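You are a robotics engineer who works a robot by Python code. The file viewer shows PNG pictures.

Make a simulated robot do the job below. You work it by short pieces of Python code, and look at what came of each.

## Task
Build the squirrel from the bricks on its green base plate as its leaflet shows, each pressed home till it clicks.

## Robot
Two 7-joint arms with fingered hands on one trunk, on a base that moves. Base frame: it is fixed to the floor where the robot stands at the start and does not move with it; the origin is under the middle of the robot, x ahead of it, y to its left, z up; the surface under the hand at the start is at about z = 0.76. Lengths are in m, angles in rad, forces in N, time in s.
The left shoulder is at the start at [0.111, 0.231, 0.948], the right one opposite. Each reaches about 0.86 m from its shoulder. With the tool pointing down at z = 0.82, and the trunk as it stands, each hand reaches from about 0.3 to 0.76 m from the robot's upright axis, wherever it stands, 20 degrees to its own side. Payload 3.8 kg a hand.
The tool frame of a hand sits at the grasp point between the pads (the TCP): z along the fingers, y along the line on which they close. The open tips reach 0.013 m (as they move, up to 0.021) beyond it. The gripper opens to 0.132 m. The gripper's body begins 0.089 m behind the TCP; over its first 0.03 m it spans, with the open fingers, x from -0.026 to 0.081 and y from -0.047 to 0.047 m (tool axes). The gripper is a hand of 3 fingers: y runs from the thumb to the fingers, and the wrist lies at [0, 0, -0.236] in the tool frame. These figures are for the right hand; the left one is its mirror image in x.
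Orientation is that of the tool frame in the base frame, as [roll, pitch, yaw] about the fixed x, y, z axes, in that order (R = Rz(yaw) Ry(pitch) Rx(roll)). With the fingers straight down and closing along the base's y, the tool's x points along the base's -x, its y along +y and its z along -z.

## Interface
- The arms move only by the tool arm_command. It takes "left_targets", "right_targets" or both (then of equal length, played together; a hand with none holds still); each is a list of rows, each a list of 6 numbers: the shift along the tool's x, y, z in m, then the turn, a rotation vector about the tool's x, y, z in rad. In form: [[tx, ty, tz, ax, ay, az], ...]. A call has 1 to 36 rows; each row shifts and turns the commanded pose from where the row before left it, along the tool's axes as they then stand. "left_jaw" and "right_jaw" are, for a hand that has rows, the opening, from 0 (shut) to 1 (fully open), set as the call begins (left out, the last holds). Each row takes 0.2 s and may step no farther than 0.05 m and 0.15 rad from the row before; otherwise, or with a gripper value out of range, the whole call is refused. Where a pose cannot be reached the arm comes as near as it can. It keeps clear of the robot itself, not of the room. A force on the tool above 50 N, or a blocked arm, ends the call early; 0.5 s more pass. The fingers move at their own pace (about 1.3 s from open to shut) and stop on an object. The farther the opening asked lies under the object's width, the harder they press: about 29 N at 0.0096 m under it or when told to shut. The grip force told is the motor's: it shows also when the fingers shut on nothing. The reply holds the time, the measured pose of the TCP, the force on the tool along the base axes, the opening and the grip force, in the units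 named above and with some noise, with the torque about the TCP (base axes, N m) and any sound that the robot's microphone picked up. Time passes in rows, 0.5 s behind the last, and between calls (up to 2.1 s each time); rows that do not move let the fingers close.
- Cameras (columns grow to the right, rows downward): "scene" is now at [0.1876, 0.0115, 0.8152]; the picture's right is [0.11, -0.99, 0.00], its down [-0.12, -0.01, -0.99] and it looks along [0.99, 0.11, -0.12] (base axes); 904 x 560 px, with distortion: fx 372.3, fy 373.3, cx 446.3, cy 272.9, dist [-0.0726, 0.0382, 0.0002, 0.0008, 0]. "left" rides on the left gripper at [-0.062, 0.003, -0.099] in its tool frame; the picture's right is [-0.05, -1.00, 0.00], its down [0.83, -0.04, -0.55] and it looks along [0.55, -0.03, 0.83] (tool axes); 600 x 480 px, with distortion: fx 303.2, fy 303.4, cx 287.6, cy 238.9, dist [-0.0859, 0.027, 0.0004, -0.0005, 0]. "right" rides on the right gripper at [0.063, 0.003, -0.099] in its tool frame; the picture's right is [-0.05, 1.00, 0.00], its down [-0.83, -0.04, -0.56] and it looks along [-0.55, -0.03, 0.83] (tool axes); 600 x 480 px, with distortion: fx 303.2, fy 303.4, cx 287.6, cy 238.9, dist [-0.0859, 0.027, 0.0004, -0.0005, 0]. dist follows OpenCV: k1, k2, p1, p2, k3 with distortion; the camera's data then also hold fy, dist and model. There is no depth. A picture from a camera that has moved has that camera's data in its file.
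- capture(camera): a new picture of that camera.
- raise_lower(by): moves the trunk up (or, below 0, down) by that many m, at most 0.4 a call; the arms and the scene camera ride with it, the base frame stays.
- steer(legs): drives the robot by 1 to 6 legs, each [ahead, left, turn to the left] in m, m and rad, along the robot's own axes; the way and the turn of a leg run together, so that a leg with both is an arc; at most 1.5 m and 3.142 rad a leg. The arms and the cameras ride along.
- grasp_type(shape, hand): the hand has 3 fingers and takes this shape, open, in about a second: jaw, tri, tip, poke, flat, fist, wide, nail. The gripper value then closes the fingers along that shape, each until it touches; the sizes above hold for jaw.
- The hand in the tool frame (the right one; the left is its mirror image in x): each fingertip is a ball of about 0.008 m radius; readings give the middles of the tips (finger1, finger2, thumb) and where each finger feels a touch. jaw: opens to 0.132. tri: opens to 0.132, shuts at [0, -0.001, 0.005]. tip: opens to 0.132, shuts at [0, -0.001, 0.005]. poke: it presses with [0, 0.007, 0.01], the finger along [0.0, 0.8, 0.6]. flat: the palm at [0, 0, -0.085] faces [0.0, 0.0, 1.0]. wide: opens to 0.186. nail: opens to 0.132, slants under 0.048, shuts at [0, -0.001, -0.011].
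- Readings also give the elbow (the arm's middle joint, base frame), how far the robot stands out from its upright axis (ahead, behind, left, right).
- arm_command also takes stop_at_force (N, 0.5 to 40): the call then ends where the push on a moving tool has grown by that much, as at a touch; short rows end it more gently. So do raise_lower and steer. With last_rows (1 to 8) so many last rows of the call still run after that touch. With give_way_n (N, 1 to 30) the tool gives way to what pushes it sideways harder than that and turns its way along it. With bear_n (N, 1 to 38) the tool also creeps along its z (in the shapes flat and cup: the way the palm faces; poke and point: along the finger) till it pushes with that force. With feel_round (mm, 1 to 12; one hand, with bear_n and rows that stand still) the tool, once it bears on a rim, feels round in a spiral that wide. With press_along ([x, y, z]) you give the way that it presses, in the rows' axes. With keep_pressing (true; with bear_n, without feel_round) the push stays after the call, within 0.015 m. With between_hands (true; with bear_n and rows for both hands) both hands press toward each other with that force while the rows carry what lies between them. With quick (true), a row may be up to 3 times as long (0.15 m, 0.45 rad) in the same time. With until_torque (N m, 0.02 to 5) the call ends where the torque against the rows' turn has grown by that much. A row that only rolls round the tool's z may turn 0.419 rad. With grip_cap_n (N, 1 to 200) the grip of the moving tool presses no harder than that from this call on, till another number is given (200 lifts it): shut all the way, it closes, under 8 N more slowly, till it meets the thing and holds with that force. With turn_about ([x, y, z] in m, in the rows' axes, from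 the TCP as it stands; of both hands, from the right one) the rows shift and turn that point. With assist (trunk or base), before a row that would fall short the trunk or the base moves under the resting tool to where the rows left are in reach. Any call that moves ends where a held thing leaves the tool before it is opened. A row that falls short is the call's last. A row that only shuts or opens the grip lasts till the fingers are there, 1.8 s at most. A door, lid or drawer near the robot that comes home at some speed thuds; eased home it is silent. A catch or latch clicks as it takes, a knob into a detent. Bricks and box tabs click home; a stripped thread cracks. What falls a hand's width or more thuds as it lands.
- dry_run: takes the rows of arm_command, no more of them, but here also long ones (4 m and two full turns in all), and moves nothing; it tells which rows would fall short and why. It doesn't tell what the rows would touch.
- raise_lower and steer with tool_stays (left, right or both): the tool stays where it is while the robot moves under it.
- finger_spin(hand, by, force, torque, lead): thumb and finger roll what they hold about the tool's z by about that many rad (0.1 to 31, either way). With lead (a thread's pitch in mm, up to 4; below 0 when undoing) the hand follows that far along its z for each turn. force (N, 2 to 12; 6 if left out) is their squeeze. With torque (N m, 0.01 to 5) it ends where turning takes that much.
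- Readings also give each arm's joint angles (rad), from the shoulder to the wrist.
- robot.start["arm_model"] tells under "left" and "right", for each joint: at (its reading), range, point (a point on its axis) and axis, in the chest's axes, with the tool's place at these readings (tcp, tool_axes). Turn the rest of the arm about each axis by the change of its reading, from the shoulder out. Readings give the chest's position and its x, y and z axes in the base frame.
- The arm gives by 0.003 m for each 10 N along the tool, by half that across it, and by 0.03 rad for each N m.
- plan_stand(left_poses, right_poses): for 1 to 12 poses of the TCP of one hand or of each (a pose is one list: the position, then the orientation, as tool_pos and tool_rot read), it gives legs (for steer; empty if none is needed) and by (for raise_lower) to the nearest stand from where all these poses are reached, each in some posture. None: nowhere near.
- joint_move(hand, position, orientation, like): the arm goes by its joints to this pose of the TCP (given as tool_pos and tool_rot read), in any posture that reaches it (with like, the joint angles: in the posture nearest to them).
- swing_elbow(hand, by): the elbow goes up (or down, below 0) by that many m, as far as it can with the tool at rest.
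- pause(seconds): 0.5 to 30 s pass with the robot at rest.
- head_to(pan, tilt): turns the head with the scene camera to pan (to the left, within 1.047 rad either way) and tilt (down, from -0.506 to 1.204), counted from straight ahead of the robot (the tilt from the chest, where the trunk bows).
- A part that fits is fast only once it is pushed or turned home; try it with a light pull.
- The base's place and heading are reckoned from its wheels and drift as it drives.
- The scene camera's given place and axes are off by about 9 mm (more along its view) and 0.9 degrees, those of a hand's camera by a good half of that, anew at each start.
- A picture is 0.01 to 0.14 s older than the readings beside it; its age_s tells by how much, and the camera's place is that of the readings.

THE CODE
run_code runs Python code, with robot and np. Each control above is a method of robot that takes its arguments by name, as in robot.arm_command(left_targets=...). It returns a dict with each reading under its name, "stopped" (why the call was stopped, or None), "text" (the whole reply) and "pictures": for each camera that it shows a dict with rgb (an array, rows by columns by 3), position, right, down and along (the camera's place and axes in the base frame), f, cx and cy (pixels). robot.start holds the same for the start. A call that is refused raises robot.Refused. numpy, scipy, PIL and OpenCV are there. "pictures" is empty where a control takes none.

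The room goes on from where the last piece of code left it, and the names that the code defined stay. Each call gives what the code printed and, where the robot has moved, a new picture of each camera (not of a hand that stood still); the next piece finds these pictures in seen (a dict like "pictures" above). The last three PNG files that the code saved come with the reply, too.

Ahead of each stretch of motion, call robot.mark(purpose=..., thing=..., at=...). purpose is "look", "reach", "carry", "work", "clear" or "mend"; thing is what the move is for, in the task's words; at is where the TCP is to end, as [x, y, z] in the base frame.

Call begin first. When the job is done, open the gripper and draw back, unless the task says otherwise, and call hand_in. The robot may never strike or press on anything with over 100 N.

Request:
begin()

```text
The code runs in /workdir/runs/start0.
time_s: 0.0
left_tool_pos: [0.5113, 0.1851, 1.0596]
left_tool_rot: [-3.14, 0.003, -3.141]
left_force: [-0.8, 0.1, -0.3]
left_torque: [0.01, 0.04, -0.02]
left_opening: 0.132
left_gripper_force: 0.1
left_shape: jaw
left_fingertips: [[-0.0123, 0.0741, 0.0054], [0.012, 0.0748, 0.0049], [-0.0001, -0.0751, 0.0043]]
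left_joint angles: [2.96, 1.121, -1.634, 1.283, -0.969, 2.011, -0.717]
left_elbow: [0.3201, 0.3694, 1.1531]
right_tool_pos: [0.3723, -0.2315, 0.9622]
right_tool_rot: [3.14, 0.002, 3.141]
right_force: [0.1, -0.3, 0.5]
right_torque: [-0.02, -0.03, -0.02]
right_opening: 0.1321
right_gripper_force: 0.0
right_shape: jaw
right_fingertips: [[0.0121, 0.0738, 0.0052], [-0.0123, 0.0744, 0.0047], [-0.0001, -0.0744, 0.0036]]
right_joint angles: [2.454, 1.52, -0.939, 2.084, 2.262, -2.011, -0.236]
right_elbow: [0.2899, -0.4801, 1.0555]
trunk travel left (down, up): [-0.225, 0.257]
robot x, y, heading: [0.0014, 0.0019, -0.005]
stands out: [0.599, 0.301, 0.438, 0.55]
chest position: [0.0687, -0.0, 0.9321]
chest axes: [[0.8015, 0.0, -0.598], [0.0, 1.0, 0.0], [0.598, 0.0, 0.8015]]
head pan, tilt: [0.11, 0.119]
at 0 s; pictures: scene, right, left
```

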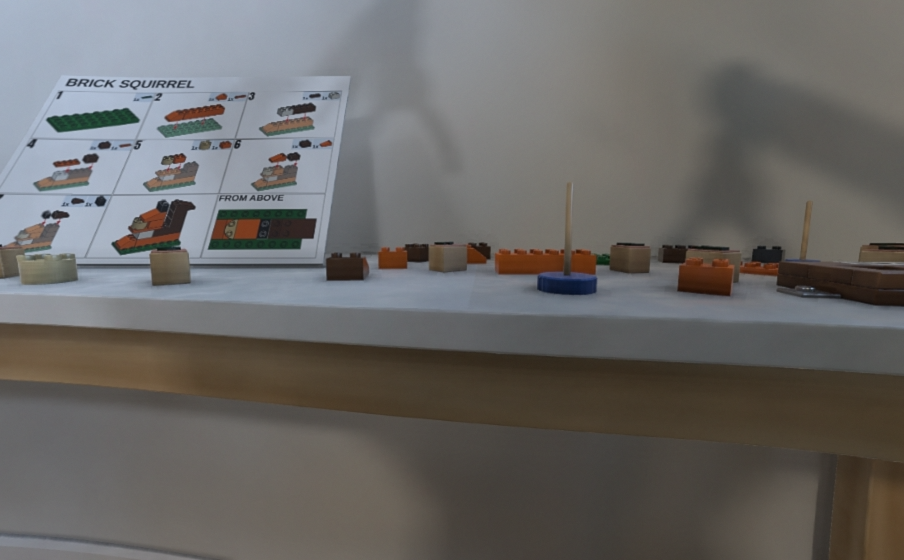

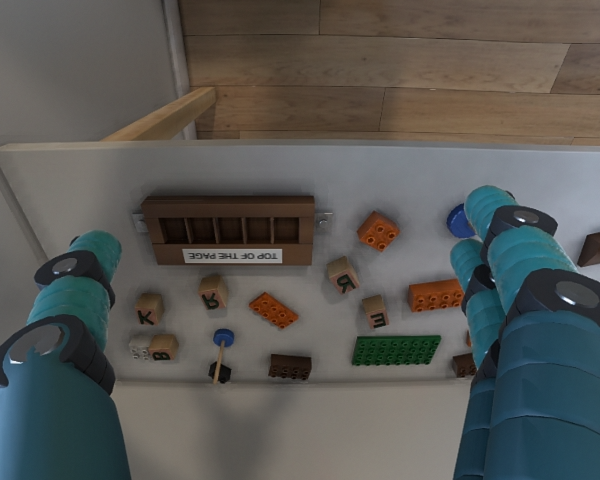

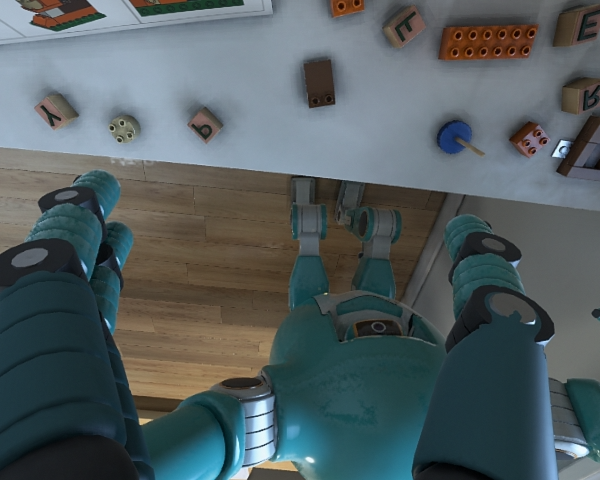

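```python
import numpy as np, cv2, json
from PIL import Image
st = robot.start
for k,v in st.items():
    if k not in ('pictures',):
        print(k, ':', v if k!='text' else '...')
for c,p in st['pictures'].items():
    print(c, {k:(v if k!='rgb' else v.shape) for k,v in p.items()})
im = st['pictures']['scene']['rgb']
Image.fromarray(im[60:280,0:370]).resize((1480,880),Image.LANCZOS).save('leaf0.png')
print([m for m in dir(robot) if not m.startswith('_')])
```

```text
stopped : None
text : ...
time_s : 0.0
left_tool_pos : [0.5113, 0.1851, 1.0596]
left_tool_rot : [-3.14, 0.003, -3.141]
left_force : [-0.8, 0.1, -0.3]
left_torque : [0.01, 0.04, -0.02]
left_opening : 0.132
left_gripper_force : 0.1
left_shape : jaw
left_fingertips : [[-0.0123, 0.0741, 0.0054], [0.012, 0.0748, 0.0049], [-0.0001, -0.0751, 0.0043]]
left_joint angles : [2.96, 1.121, -1.634, 1.283, -0.969, 2.011, -0.717]
left_elbow : [0.3201, 0.3694, 1.1531]
right_tool_pos : [0.3723, -0.2315, 0.9622]
right_tool_rot : [3.14, 0.002, 3.141]
right_force : [0.1, -0.3, 0.5]
right_torque : [-0.02, -0.03, -0.02]
right_opening : 0.1321
right_gripper_force : 0.0
right_shape : jaw
right_fingertips : [[0.0121, 0.0738, 0.0052], [-0.0123, 0.0744, 0.0047], [-0.0001, -0.0744, 0.0036]]
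right_joint angles : [2.454, 1.52, -0.939, 2.084, 2.262, -2.011, -0.236]
right_elbow : [0.2899, -0.4801, 1.0555]
trunk travel left (down, up) : [-0.225, 0.257]
robot x, y, heading : [0.0014, 0.0019, -0.005]
stands out : [0.599, 0.301, 0.438, 0.55]
chest position : [0.0687, -0.0, 0.9321]
chest axes : [[0.8015, 0.0, -0.598], [0.0, 1.0, 0.0], [0.598, 0.0, 0.8015]]
head pan, tilt : [0.11, 0.119]
arm_model : {'left': {'at': [2.96008, 1.12068, -1.63293, 1.28264, -0.96796, 2.00992, -0.71716], 'range': [[-1.15192, 2.96706], [-0.40143, 2.56563], [-2.56563, 2.56563], [0.03491, 2.51327], [-2.86234, 2.86234], [-2.00713, 2.00713], [-3.00197, 3.00197]], 'point': [[0.02, 0.1739, 0.0], [0.0237, 0.231, 0.0387], [0.0356, 0.2794, 0.1215], [0.0691, 0.367, 0.3289], [0.0919, 0.3235, 0.4157], [0.1364, 0.1857, 0.557], [0.1694, 0.1856, 0.513]], 'axis': [[0.0, -0.9553, -0.2955], [-0.9836, -0.0534, 0.1725], [-0.1231, -0.5008, -0.8568], [0.9734, 0.107, -0.2024], [-0.22, 0.6812, -0.6983], [0.604, 0.6572, 0.4508], [-0.5998, 0.0023, 0.8002]], 'slides': [False, False, False, False, False, False, False], 'tcp': [0.2782, 0.1851, 0.3679], 'tool_axes': [[-0.8002, 0.0, -0.5998], [0.0014, 1.0, -0.0019], [0.5998, -0.0023, -0.8002]]}, 'right': {'at': [2.45428, 1.51966, -0.93934, 2.08445, 2.2623, -2.0101, -0.23597], 'range': [[-1.15192, 2.96706], [-0.40143, 2.56563], [-2.56563, 2.56563], [0.03491, 2.51327], [-2.86234, 2.86234], [-2.00713, 2.00713], [-3.00197, 3.00197]], 'point': [[0.02, -0.1739, 0.0], [0.0329, -0.2322, 0.0345], [0.0541, -0.3114, 0.086], [0.104, -0.4799, 0.2306], [0.1019, -0.4091, 0.3009], [0.0845, -0.231, 0.3953], [0.1175, -0.231, 0.3513]], 'axis': [[0.0, -0.9553, 0.2955], [0.7729, -0.1875, -0.6061], [0.2182, -0.8185, 0.5315], [-0.9756, -0.1692, 0.14], [-0.0858, 0.8804, 0.4665], [0.7779, -0.2334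, 0.5835], [0.5999, -0.0006, -0.8001]], 'slides': [False, False, False, False, False, False, False], 'tcp': [0.2263, -0.2311, 0.2062], 'tool_axes': [[-0.8001, -0.0004, -0.5999], [0.0001, 1.0, -0.0007], [0.5999, -0.0006, -0.8001]]}}
scene {'position': array([0.1876, 0.0115, 0.8152]), 'right': array([ 0.1096, -0.994 ,  0.    ]), 'down': array([-0.1178, -0.013 , -0.993 ]), 'along': array([ 0.987 ,  0.1088, -0.1185]), 'f': 372.3, 'cx': 446.3, 'cy': 272.9, 'fy': 373.3, 'dist': array([-0.0726,  0.0382,  0.0002,  0.0008,  0.    ]), 'model': 'radial', 'age_s': 0.118, 'rgb': (560, 904, 3)}
right {'position': array([ 0.3114, -0.2279,  1.0596]), 'right': array([ 0.0503,  0.9988, -0.0011]), 'down': array([ 0.8297, -0.0411,  0.5567]), 'along': array([ 0.5559, -0.029 , -0.8307]), 'f': 303.2, 'cx': 287.6, 'cy': 238.9, 'fy': 303.4, 'dist': array([-0.0859,  0.027 ,  0.0004, -0.0005,  0.    ]), 'model': 'radial', 'age_s': 0.119, 'rgb': (480, 600, 3)}
left {'position': array([0.574 , 0.1894, 1.1606]), 'right': array([ 0.0527, -0.9986,  0.0027]), 'down': array([-0.8315, -0.0423,  0.5538]), 'along': array([-0.553 , -0.0313, -0.8326]), 'f': 303.2, 'cx': 287.6, 'cy': 238.9, 'fy': 303.4, 'dist': array([-0.0859,  0.027 ,  0.0004, -0.0005,  0.    ]), 'model': 'radial', 'age_s': 0.111, 'rgb': (480, 600, 3)}
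['Refused', 'start']
at 0 s; pictures: leaf0.png
```

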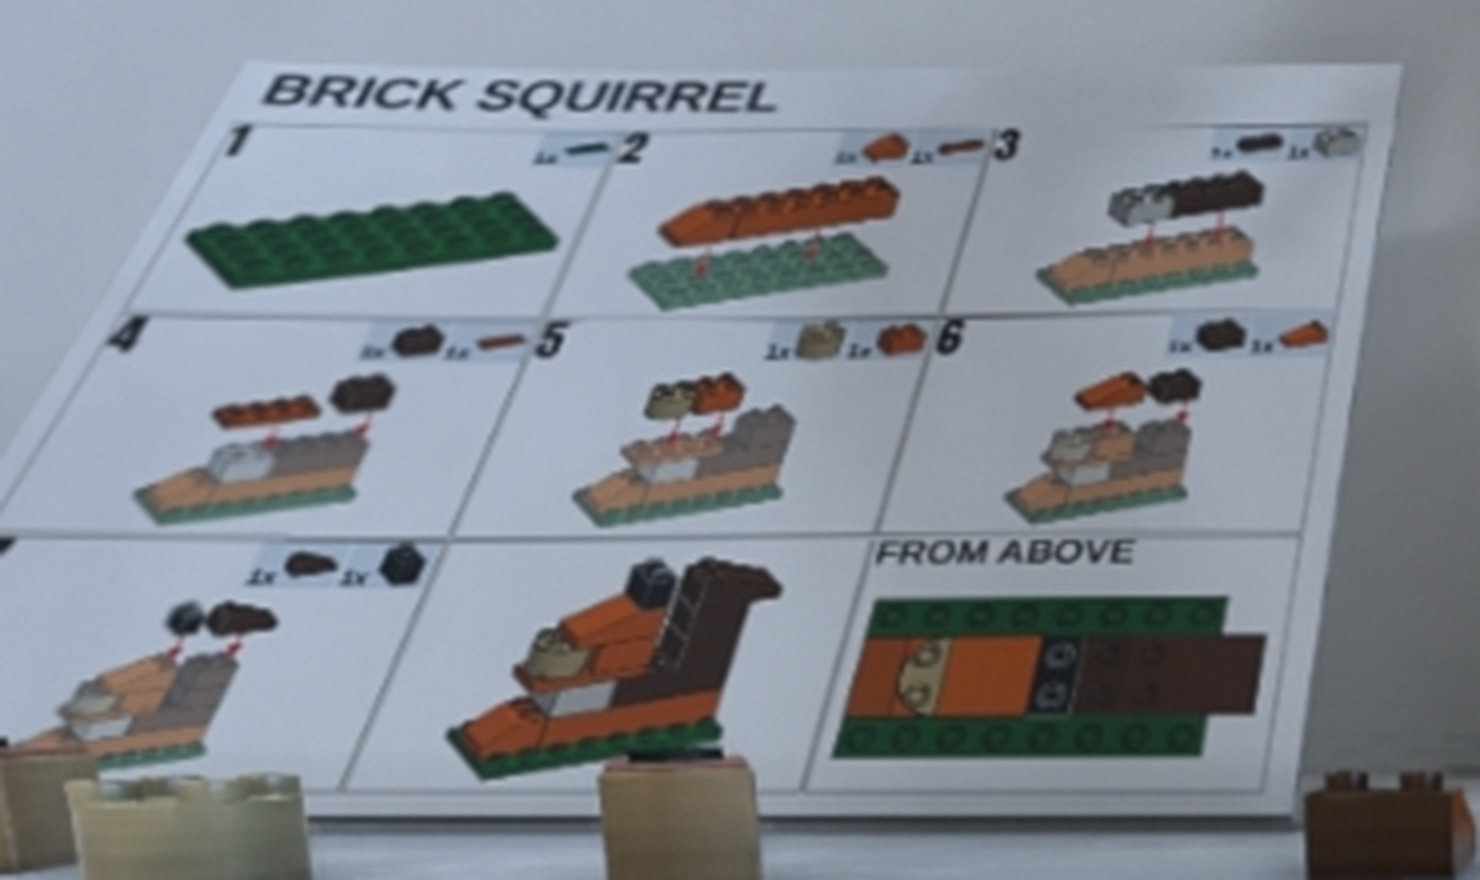

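```python
from scipy.spatial.transform import Rotation as Rot
def Kof(p): return np.array([[p['f'],0,p['cx']],[0,p.get('fy',p['f']),p['cy']],[0,0,1.]])
def Rof(p):
    M=np.stack([p['right'],p['down'],p['along']],1)
    U,_,Vt=np.linalg.svd(M); return U@Vt
def ray(p,uv):
    uv=np.array(uv,float).reshape(-1,1,2)
    n=cv2.undistortPointsIter(uv,Kof(p),np.array(p['dist'],float),None,None,(3,50,1e-9)).reshape(-1,2)
    d=np.c_[n,np.ones(len(n))]@Rof(p).T
    return d/np.linalg.norm(d,axis=1)[:,None]
def onz(p,uv,z=0.76):
    d=ray(p,uv); o=np.array(p['position'])
    return o+d*((z-o[2])/d[:,2])[:,None]
def proj(p,X):
    X=np.array(X,float).reshape(-1,3)
    Xc=(X-p['position'])@Rof(p)
    uv,_=cv2.projectPoints(Xc.reshape(-1,1,3),np.zeros(3),np.zeros(3),Kof(p),np.array(p['dist'],float))
    return uv.reshape(-1,2)
def cap(c,n=1):
    ims=[]
    for i in range(n):
        r=robot.capture(camera=c); p=r['pictures'][c]; ims.append(p['rgb'].astype(np.float32))
    p=dict(p); p['rgb']=np.clip(np.mean(ims,0),0,255).astype(np.uint8); p['f32']=np.mean(ims,0)
    p['r']={k:v for k,v in r.items() if k not in('pictures','text')}
    return p
def crop(p,x0,y0,x1,y1,s,name,gamma=1.0):
    a=p['rgb'][y0:y1,x0:x1].astype(np.float32)/255
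    a=(a**gamma*255).astype(np.uint8)
    Image.fromarray(a).resize((int((x1-x0)*s),int((y1-y0)*s)),Image.BICUBIC).save(name)
S0=cap('scene',8); R0=cap('right',8); L0=cap('left',8)
print(S0['r'].keys(), S0['r']['time_s'], L0['r']['time_s'])
crop(R0,100,150,500,420,3.5,'r0.png',0.7)
crop(L0,0,0,600,220,2.5,'l0.png',0.7)
crop(S0,0,60,370,280,4,'s0.png',0.8)
np.set_printoptions(precision=4,suppress=True,linewidth=160)
print(onz(R0,[[352,365],[428,364],[440,336],[357,337]],0.765))
print(onz(L0,[[0,43],[272,13],[440,28],[535,57]],0.76))
print(onz(R0,[[100,143],[500,148],[120,383],[450,380]],0.76))
```

```text
Traceback (most recent call last):
  File "code2", line 32, in <module>
    print(S0['r'].keys(), S0['r']['time_s'], L0['r']['time_s'])
                          ~~~~~~~^^^^^^^^^^
KeyError: 'time_s'
at 0 s; pictures: none, as the robot has not moved
```

```python
print(S0['r'])
crop(R0,100,150,500,420,3.5,'r0.png',0.7)
crop(L0,0,0,600,220,2.5,'l0.png',0.7)
crop(S0,0,60,370,280,4,'s0.png',0.8)
np.set_printoptions(precision=4,suppress=True,linewidth=160)
print(onz(R0,[[352,365],[428,364],[440,336],[357,337]],0.765))
print(onz(L0,[[0,43],[272,13],[440,28],[535,57]],0.76))
print(onz(R0,[[100,143],[500,148],[120,383],[450,380]],0.76))
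```

```text
{'stopped': None, 'taken': ''}
[[ 0.7655 -0.1439  0.765 ]
 [ 0.7736 -0.0144  0.765 ]
 [ 0.7002 -0.0121  0.765 ]
 [ 0.6926 -0.1419  0.765 ]]
[[ 0.5641  0.5223  0.76  ]
 [ 0.6029  0.2068  0.76  ]
 [ 0.6018  0.0176  0.76  ]
 [ 0.583  -0.1067  0.76  ]]
[[ 0.3857 -0.4222  0.76  ]
 [ 0.4104 -0.0145  0.76  ]
 [ 0.8173 -0.5647  0.76  ]
 [ 0.8366  0.0429  0.76  ]]
at 0 s; pictures: r0.png, l0.png, s0.png
```

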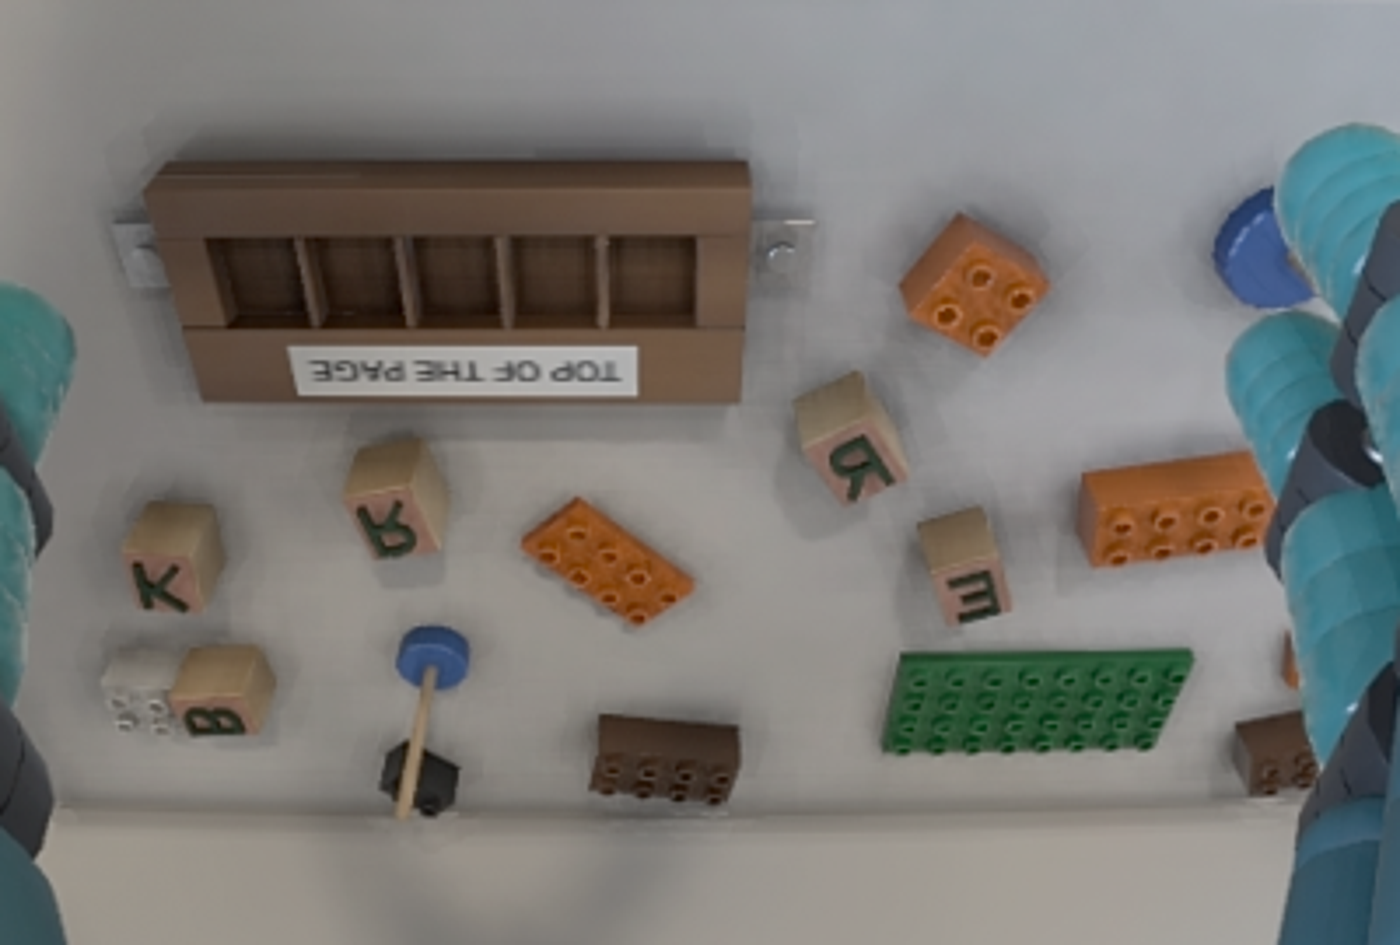

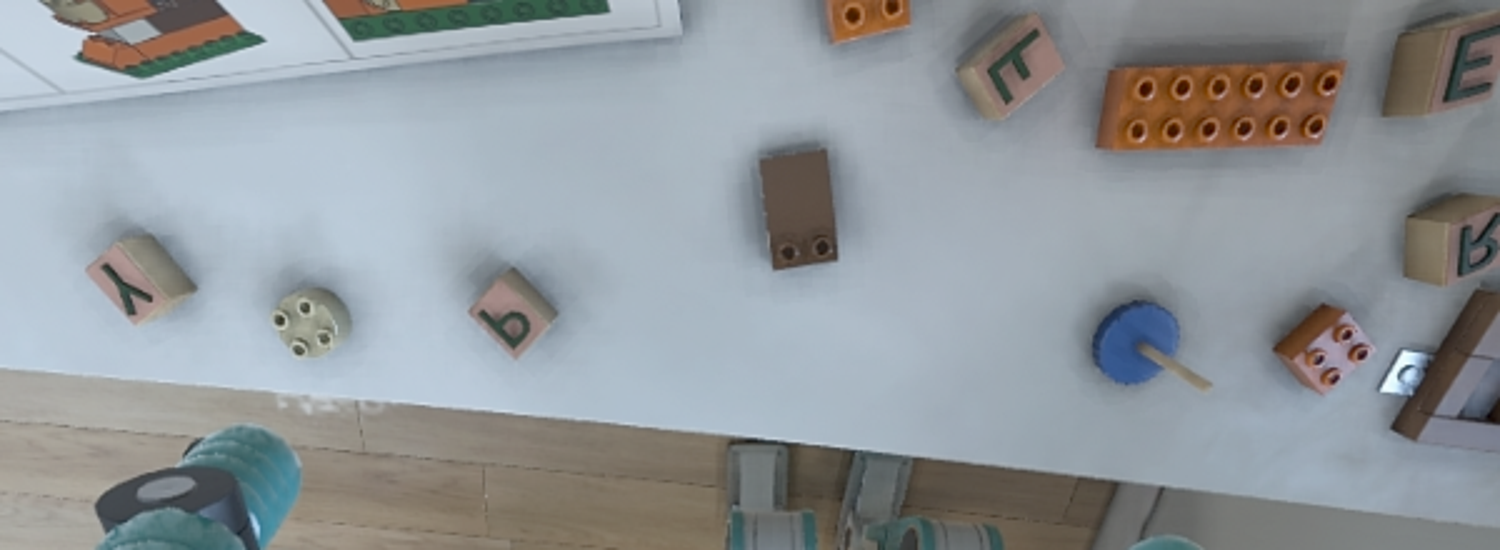

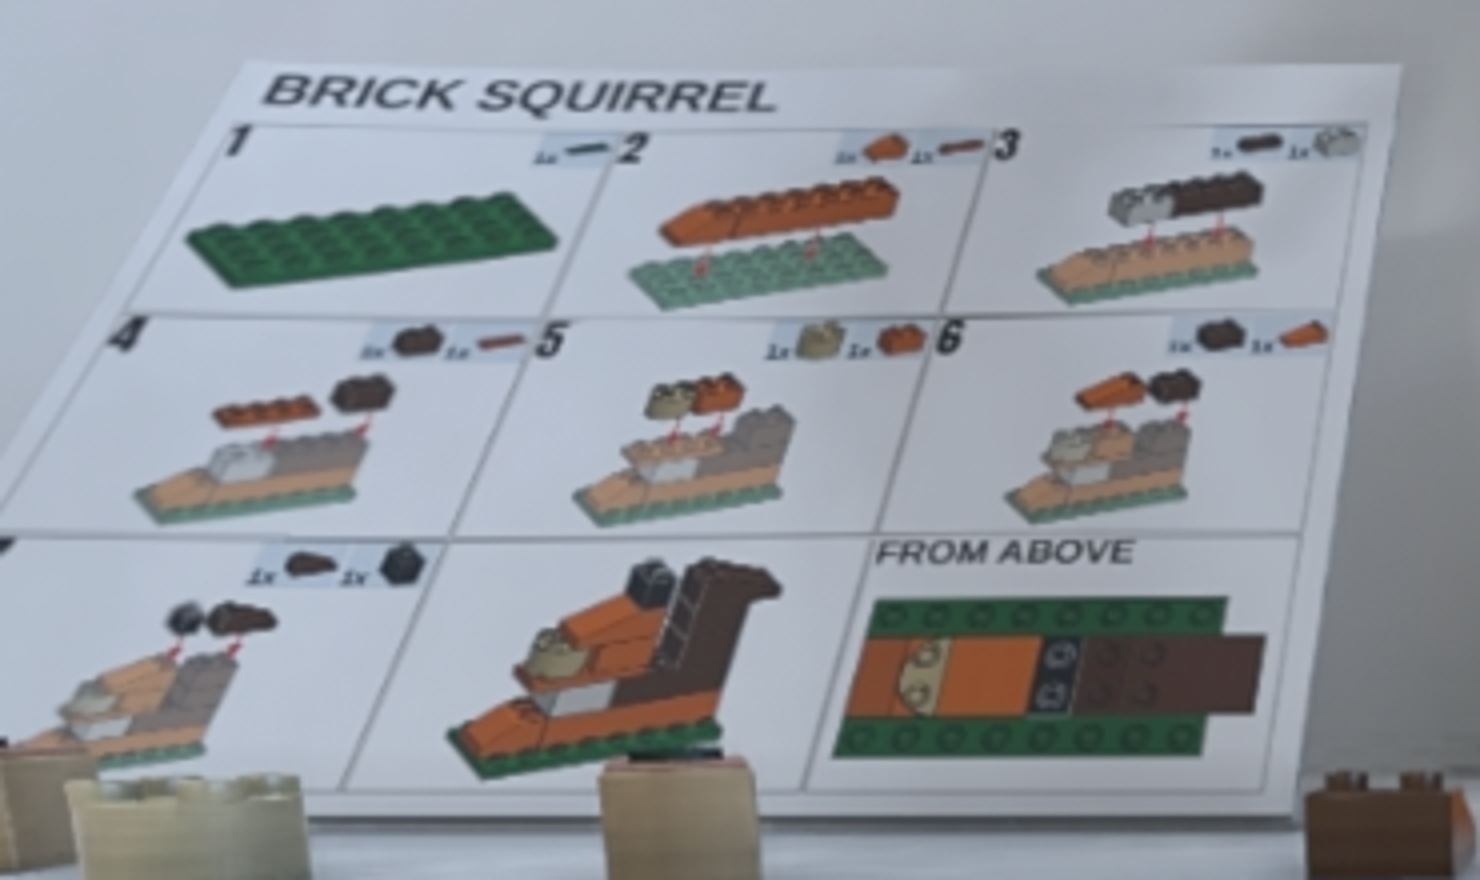

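```python
robot.mark(purpose="look", thing="bricks, base plate and leaflet", at=[0.372,-0.231,1.19])
r=robot.raise_lower(by=0.23)
print(r['text'])
r=robot.head_to(pan=0.0, tilt=0.6)
print(r['text'])
```

```text
time_s: 3.3
left_tool_pos: [0.5145, 0.1855, 1.2882]
left_tool_rot: [-3.138, 0.0, 3.141]
left_force: [0.1, -0.3, 1.1]
left_torque: [0.0, 0.0, 0.0]
left_opening: 0.132
left_gripper_force: 0.0
left_shape: jaw
left_fingertips: [[-0.0123, 0.0741, 0.0054], [0.012, 0.0748, 0.0049], [-0.0001, -0.0751, 0.0043]]
left_joint angles: [2.454, 0.904, -1.571, 0.939, -1.044, 2.012, -0.942]
left_elbow: [0.2877, 0.3212, 1.3834]
right_tool_pos: [0.3742, -0.2308, 1.1906]
right_tool_rot: [-3.139, -0.001, 3.142]
right_force: [-0.2, -0.6, 0.9]
right_torque: [-0.02, 0.02, -0.03]
right_opening: 0.1321
right_gripper_force: 0.1
right_shape: jaw
right_fingertips: [[0.0121, 0.0738, 0.0052], [-0.0123, 0.0744, 0.0047], [-0.0001, -0.0744, 0.0036]]
right_joint angles: [1.955, 1.342, -0.906, 1.897, 2.108, -2.009, -0.394]
right_elbow: [0.2495, -0.4628, 1.2883]
trunk travel left (down, up): [-0.455, 0.027]
robot x, y, heading: [0.0015, 0.0019, -0.005]
stands out: [0.601, 0.28, 0.392, 0.535]
chest position: [0.0073, -0.0003, 1.1577]
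chest axes: [[0.9672, 0.0, -0.2539], [0.0, 1.0, 0.0], [0.2539, 0.0, 0.9672]]
head pan, tilt: [0.11, 0.119]
time_s: 4.6
left_tool_pos: [0.5113, 0.1851, 1.2892]
left_tool_rot: [-3.138, 0.0, 3.14]
left_force: [0.8, -0.7, -0.4]
left_torque: [0.04, -0.01, -0.01]
left_opening: 0.132
left_gripper_force: 0.2
left_shape: jaw
left_fingertips: [[-0.0123, 0.0741, 0.0054], [0.012, 0.0748, 0.0049], [-0.0001, -0.0751, 0.0043]]
left_joint angles: [2.456, 0.906, -1.569, 0.944, -1.042, 2.012, -0.939]
left_elbow: [0.2825, 0.3185, 1.3856]
right_tool_pos: [0.3735, -0.2307, 1.1918]
right_tool_rot: [-3.14, 0.001, -3.14]
right_force: [-0.4, -0.2, 0.0]
right_torque: [0.0, -0.02, 0.0]
right_opening: 0.1321
right_gripper_force: 0.1
right_shape: jaw
right_fingertips: [[0.0121, 0.0738, 0.0052], [-0.0123, 0.0744, 0.0047], [-0.0001, -0.0744, 0.0036]]
right_joint angles: [1.957, 1.342, -0.906, 1.895, 2.107, -2.011, -0.394]
right_elbow: [0.2487, -0.4652, 1.29]
trunk travel left (down, up): [-0.455, 0.027]
robot x, y, heading: [0.0014, 0.0019, -0.005]
stands out: [0.599, 0.28, 0.393, 0.535]
chest position: [0.0068, -0.0003, 1.1577]
chest axes: [[0.9674, 0.0, -0.2531], [0.0, 1.0, 0.0], [0.2531, 0.0, 0.9674]]
head pan, tilt: [0.002, 0.599]
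at 5 s; pictures: scene, right, left
```

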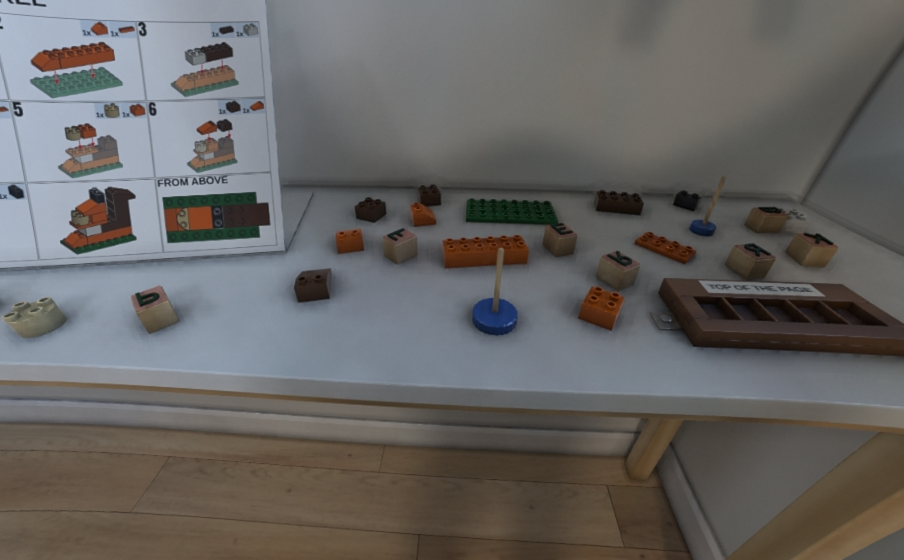

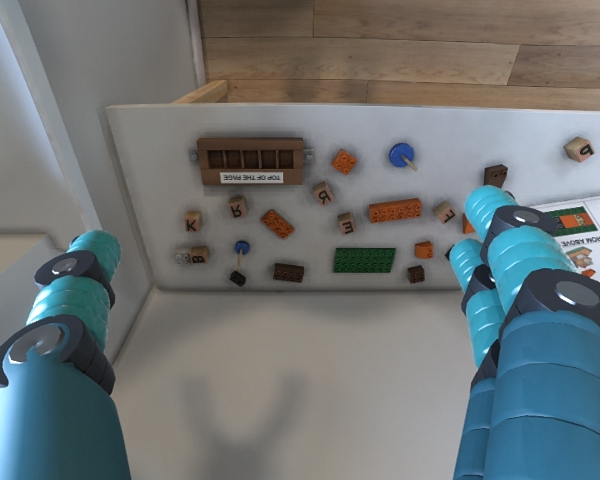

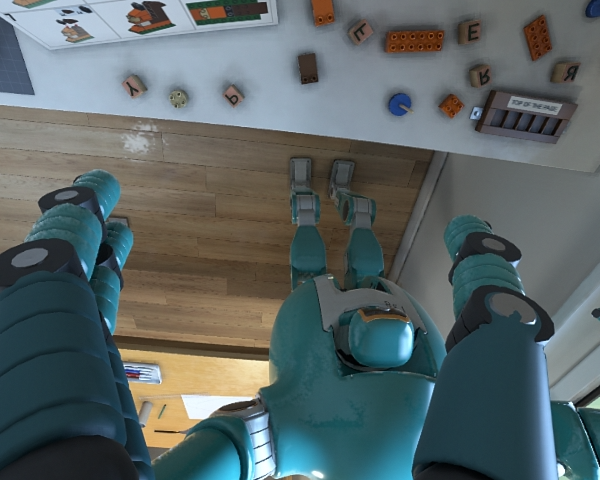

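```python
S1=cap('scene',8); R1=cap('right',8); L1=cap('left',8)
print({k:v for k,v in S1.items() if k not in('rgb','f32','r')})
crop(S1,0,0,300,270,5,'s1a.png',0.8)
crop(S1,280,170,580,340,5,'s1b.png',0.7)
crop(S1,560,160,860,340,5,'s1c.png',0.7)
```

```text
{'position': array([0.2054, 0.0001, 1.013 ]), 'right': array([ 0.0018, -1.    ,  0.    ]), 'down': array([-0.5635, -0.001 , -0.8261]), 'along': array([ 0.8261,  0.0015, -0.5635]), 'f': 372.3, 'cx': 446.3, 'cy': 272.9, 'fy': 373.3, 'dist': array([-0.0726,  0.0382,  0.0002,  0.0008,  0.    ]), 'model': 'radial', 'age_s': 0.099}
at 5 s; pictures: s1a.png, s1b.png, s1c.png
```

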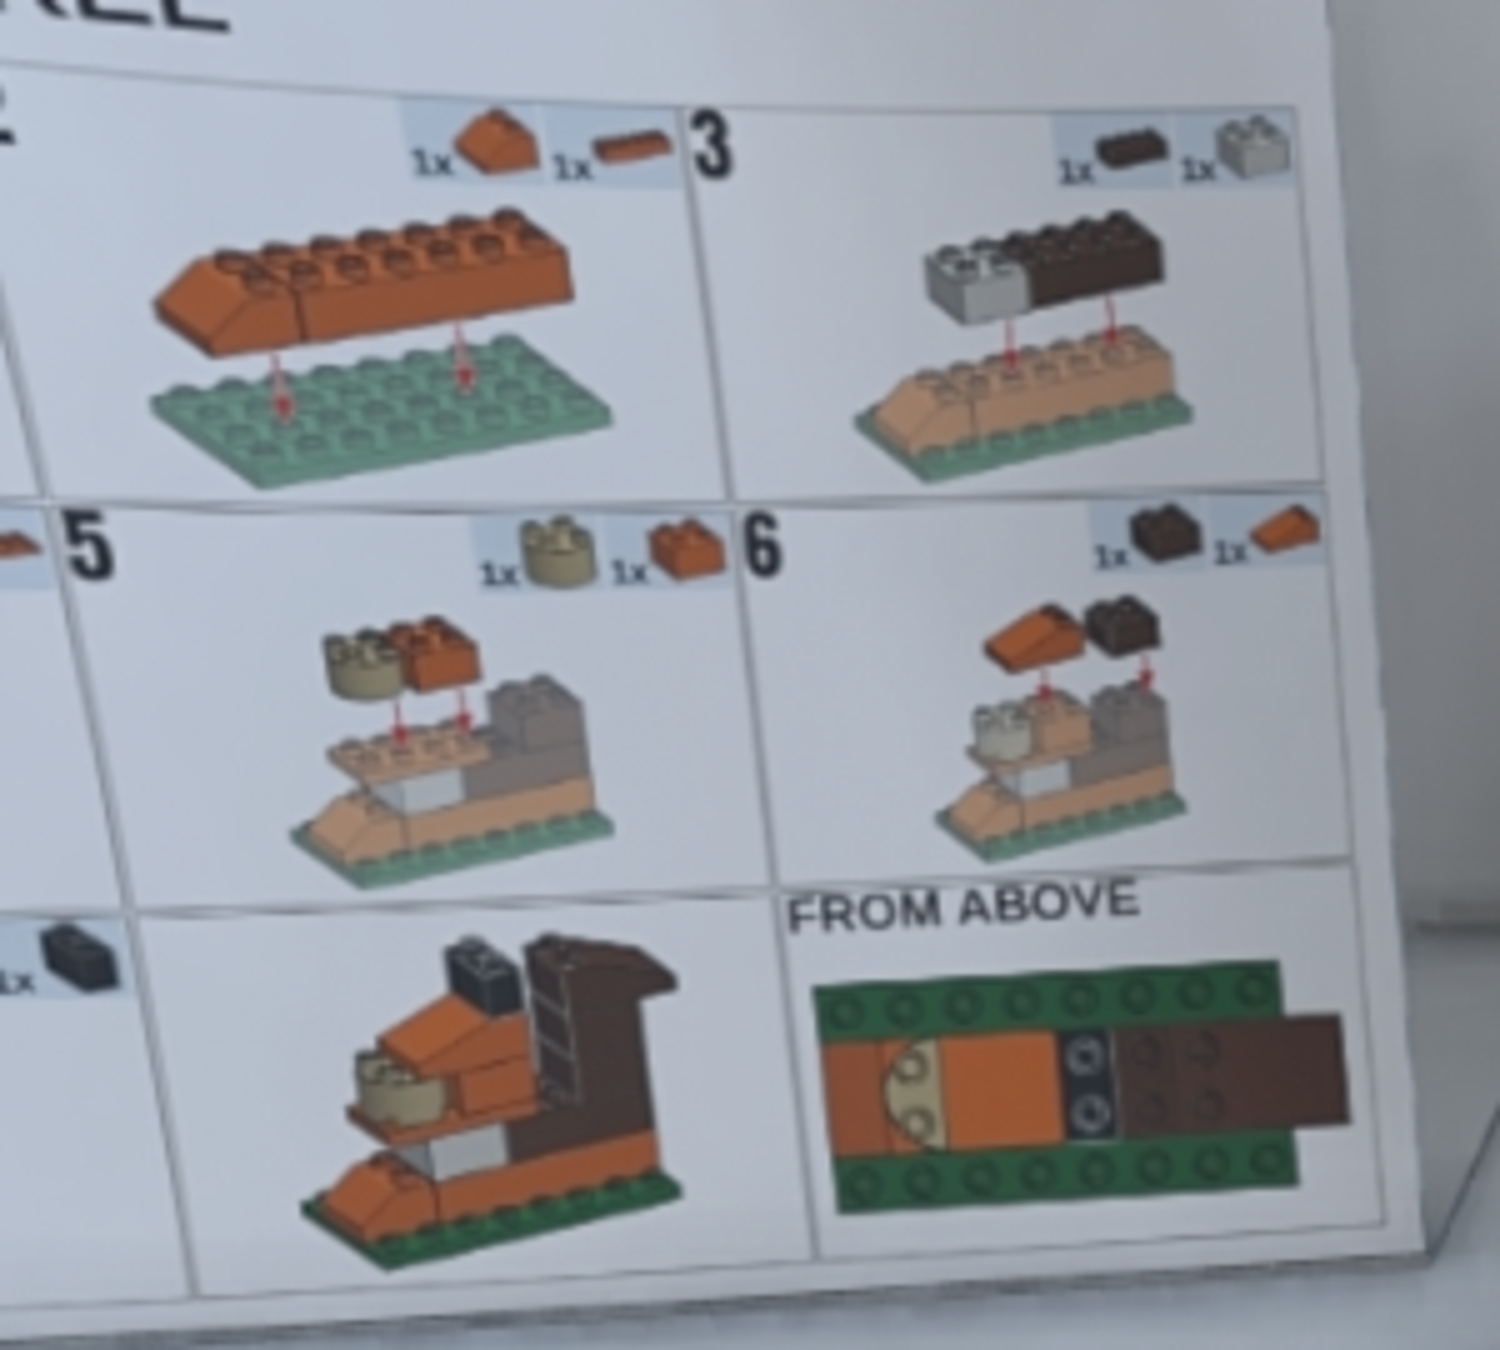

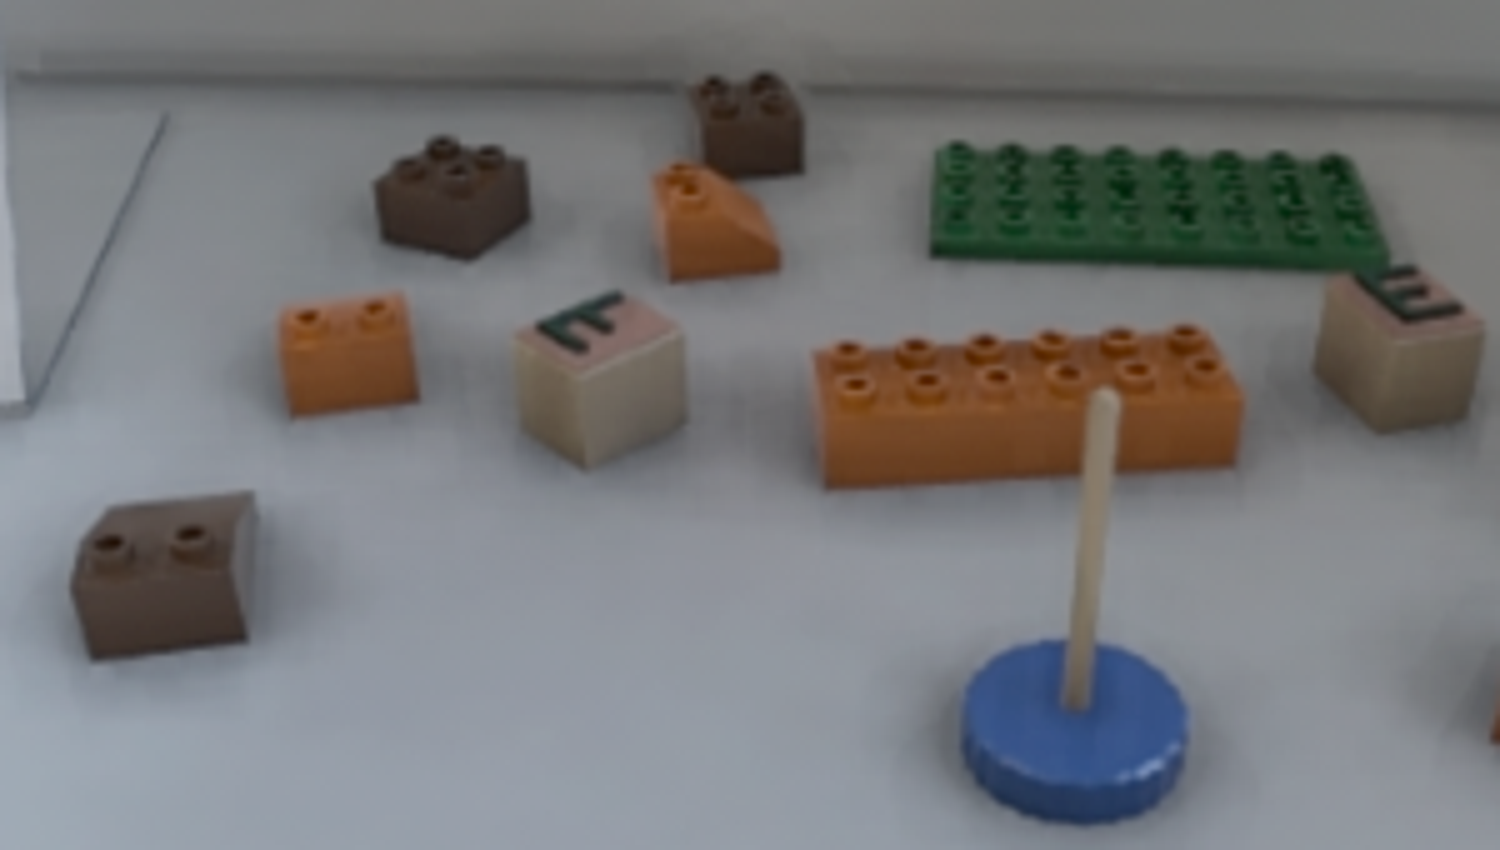

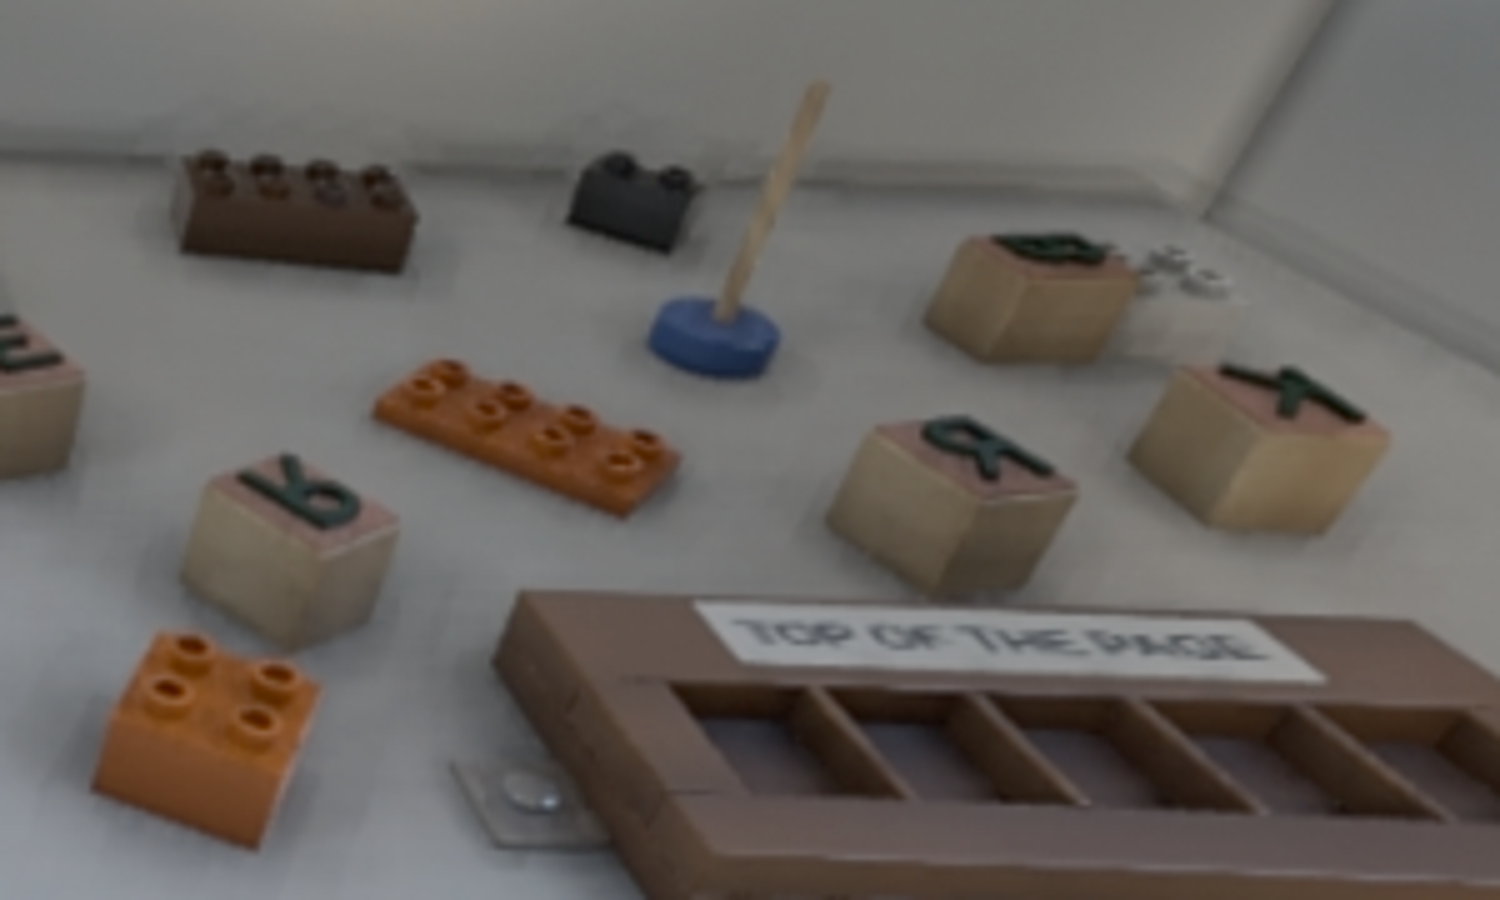

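```python
crop(R1,140,120,340,320,7,'r1a.png',0.8)
crop(R1,320,120,520,320,7,'r1b.png',0.8)
crop(L1,0,0,450,150,3.5,'l1a.png',0.8)
for n,p in (('R1',R1),('L1',L1)): print(n,{k:v for k,v in p.items() if k in('position','right','down','along')})
```

```text
R1 {'position': array([ 0.3117, -0.2262,  1.2912]), 'right': array([ 0.0492,  0.9988, -0.0022]), 'down': array([ 0.8304, -0.0397,  0.5557]), 'along': array([ 0.555 , -0.0292, -0.8314])}
L1 {'position': array([0.574 , 0.1896, 1.3891]), 'right': array([ 0.051 , -0.9987,  0.0046]), 'down': array([-0.8328, -0.04  ,  0.5522]), 'along': array([-0.5513, -0.032 , -0.8337])}
at 5 s; pictures: r1a.png, r1b.png, l1a.png
```

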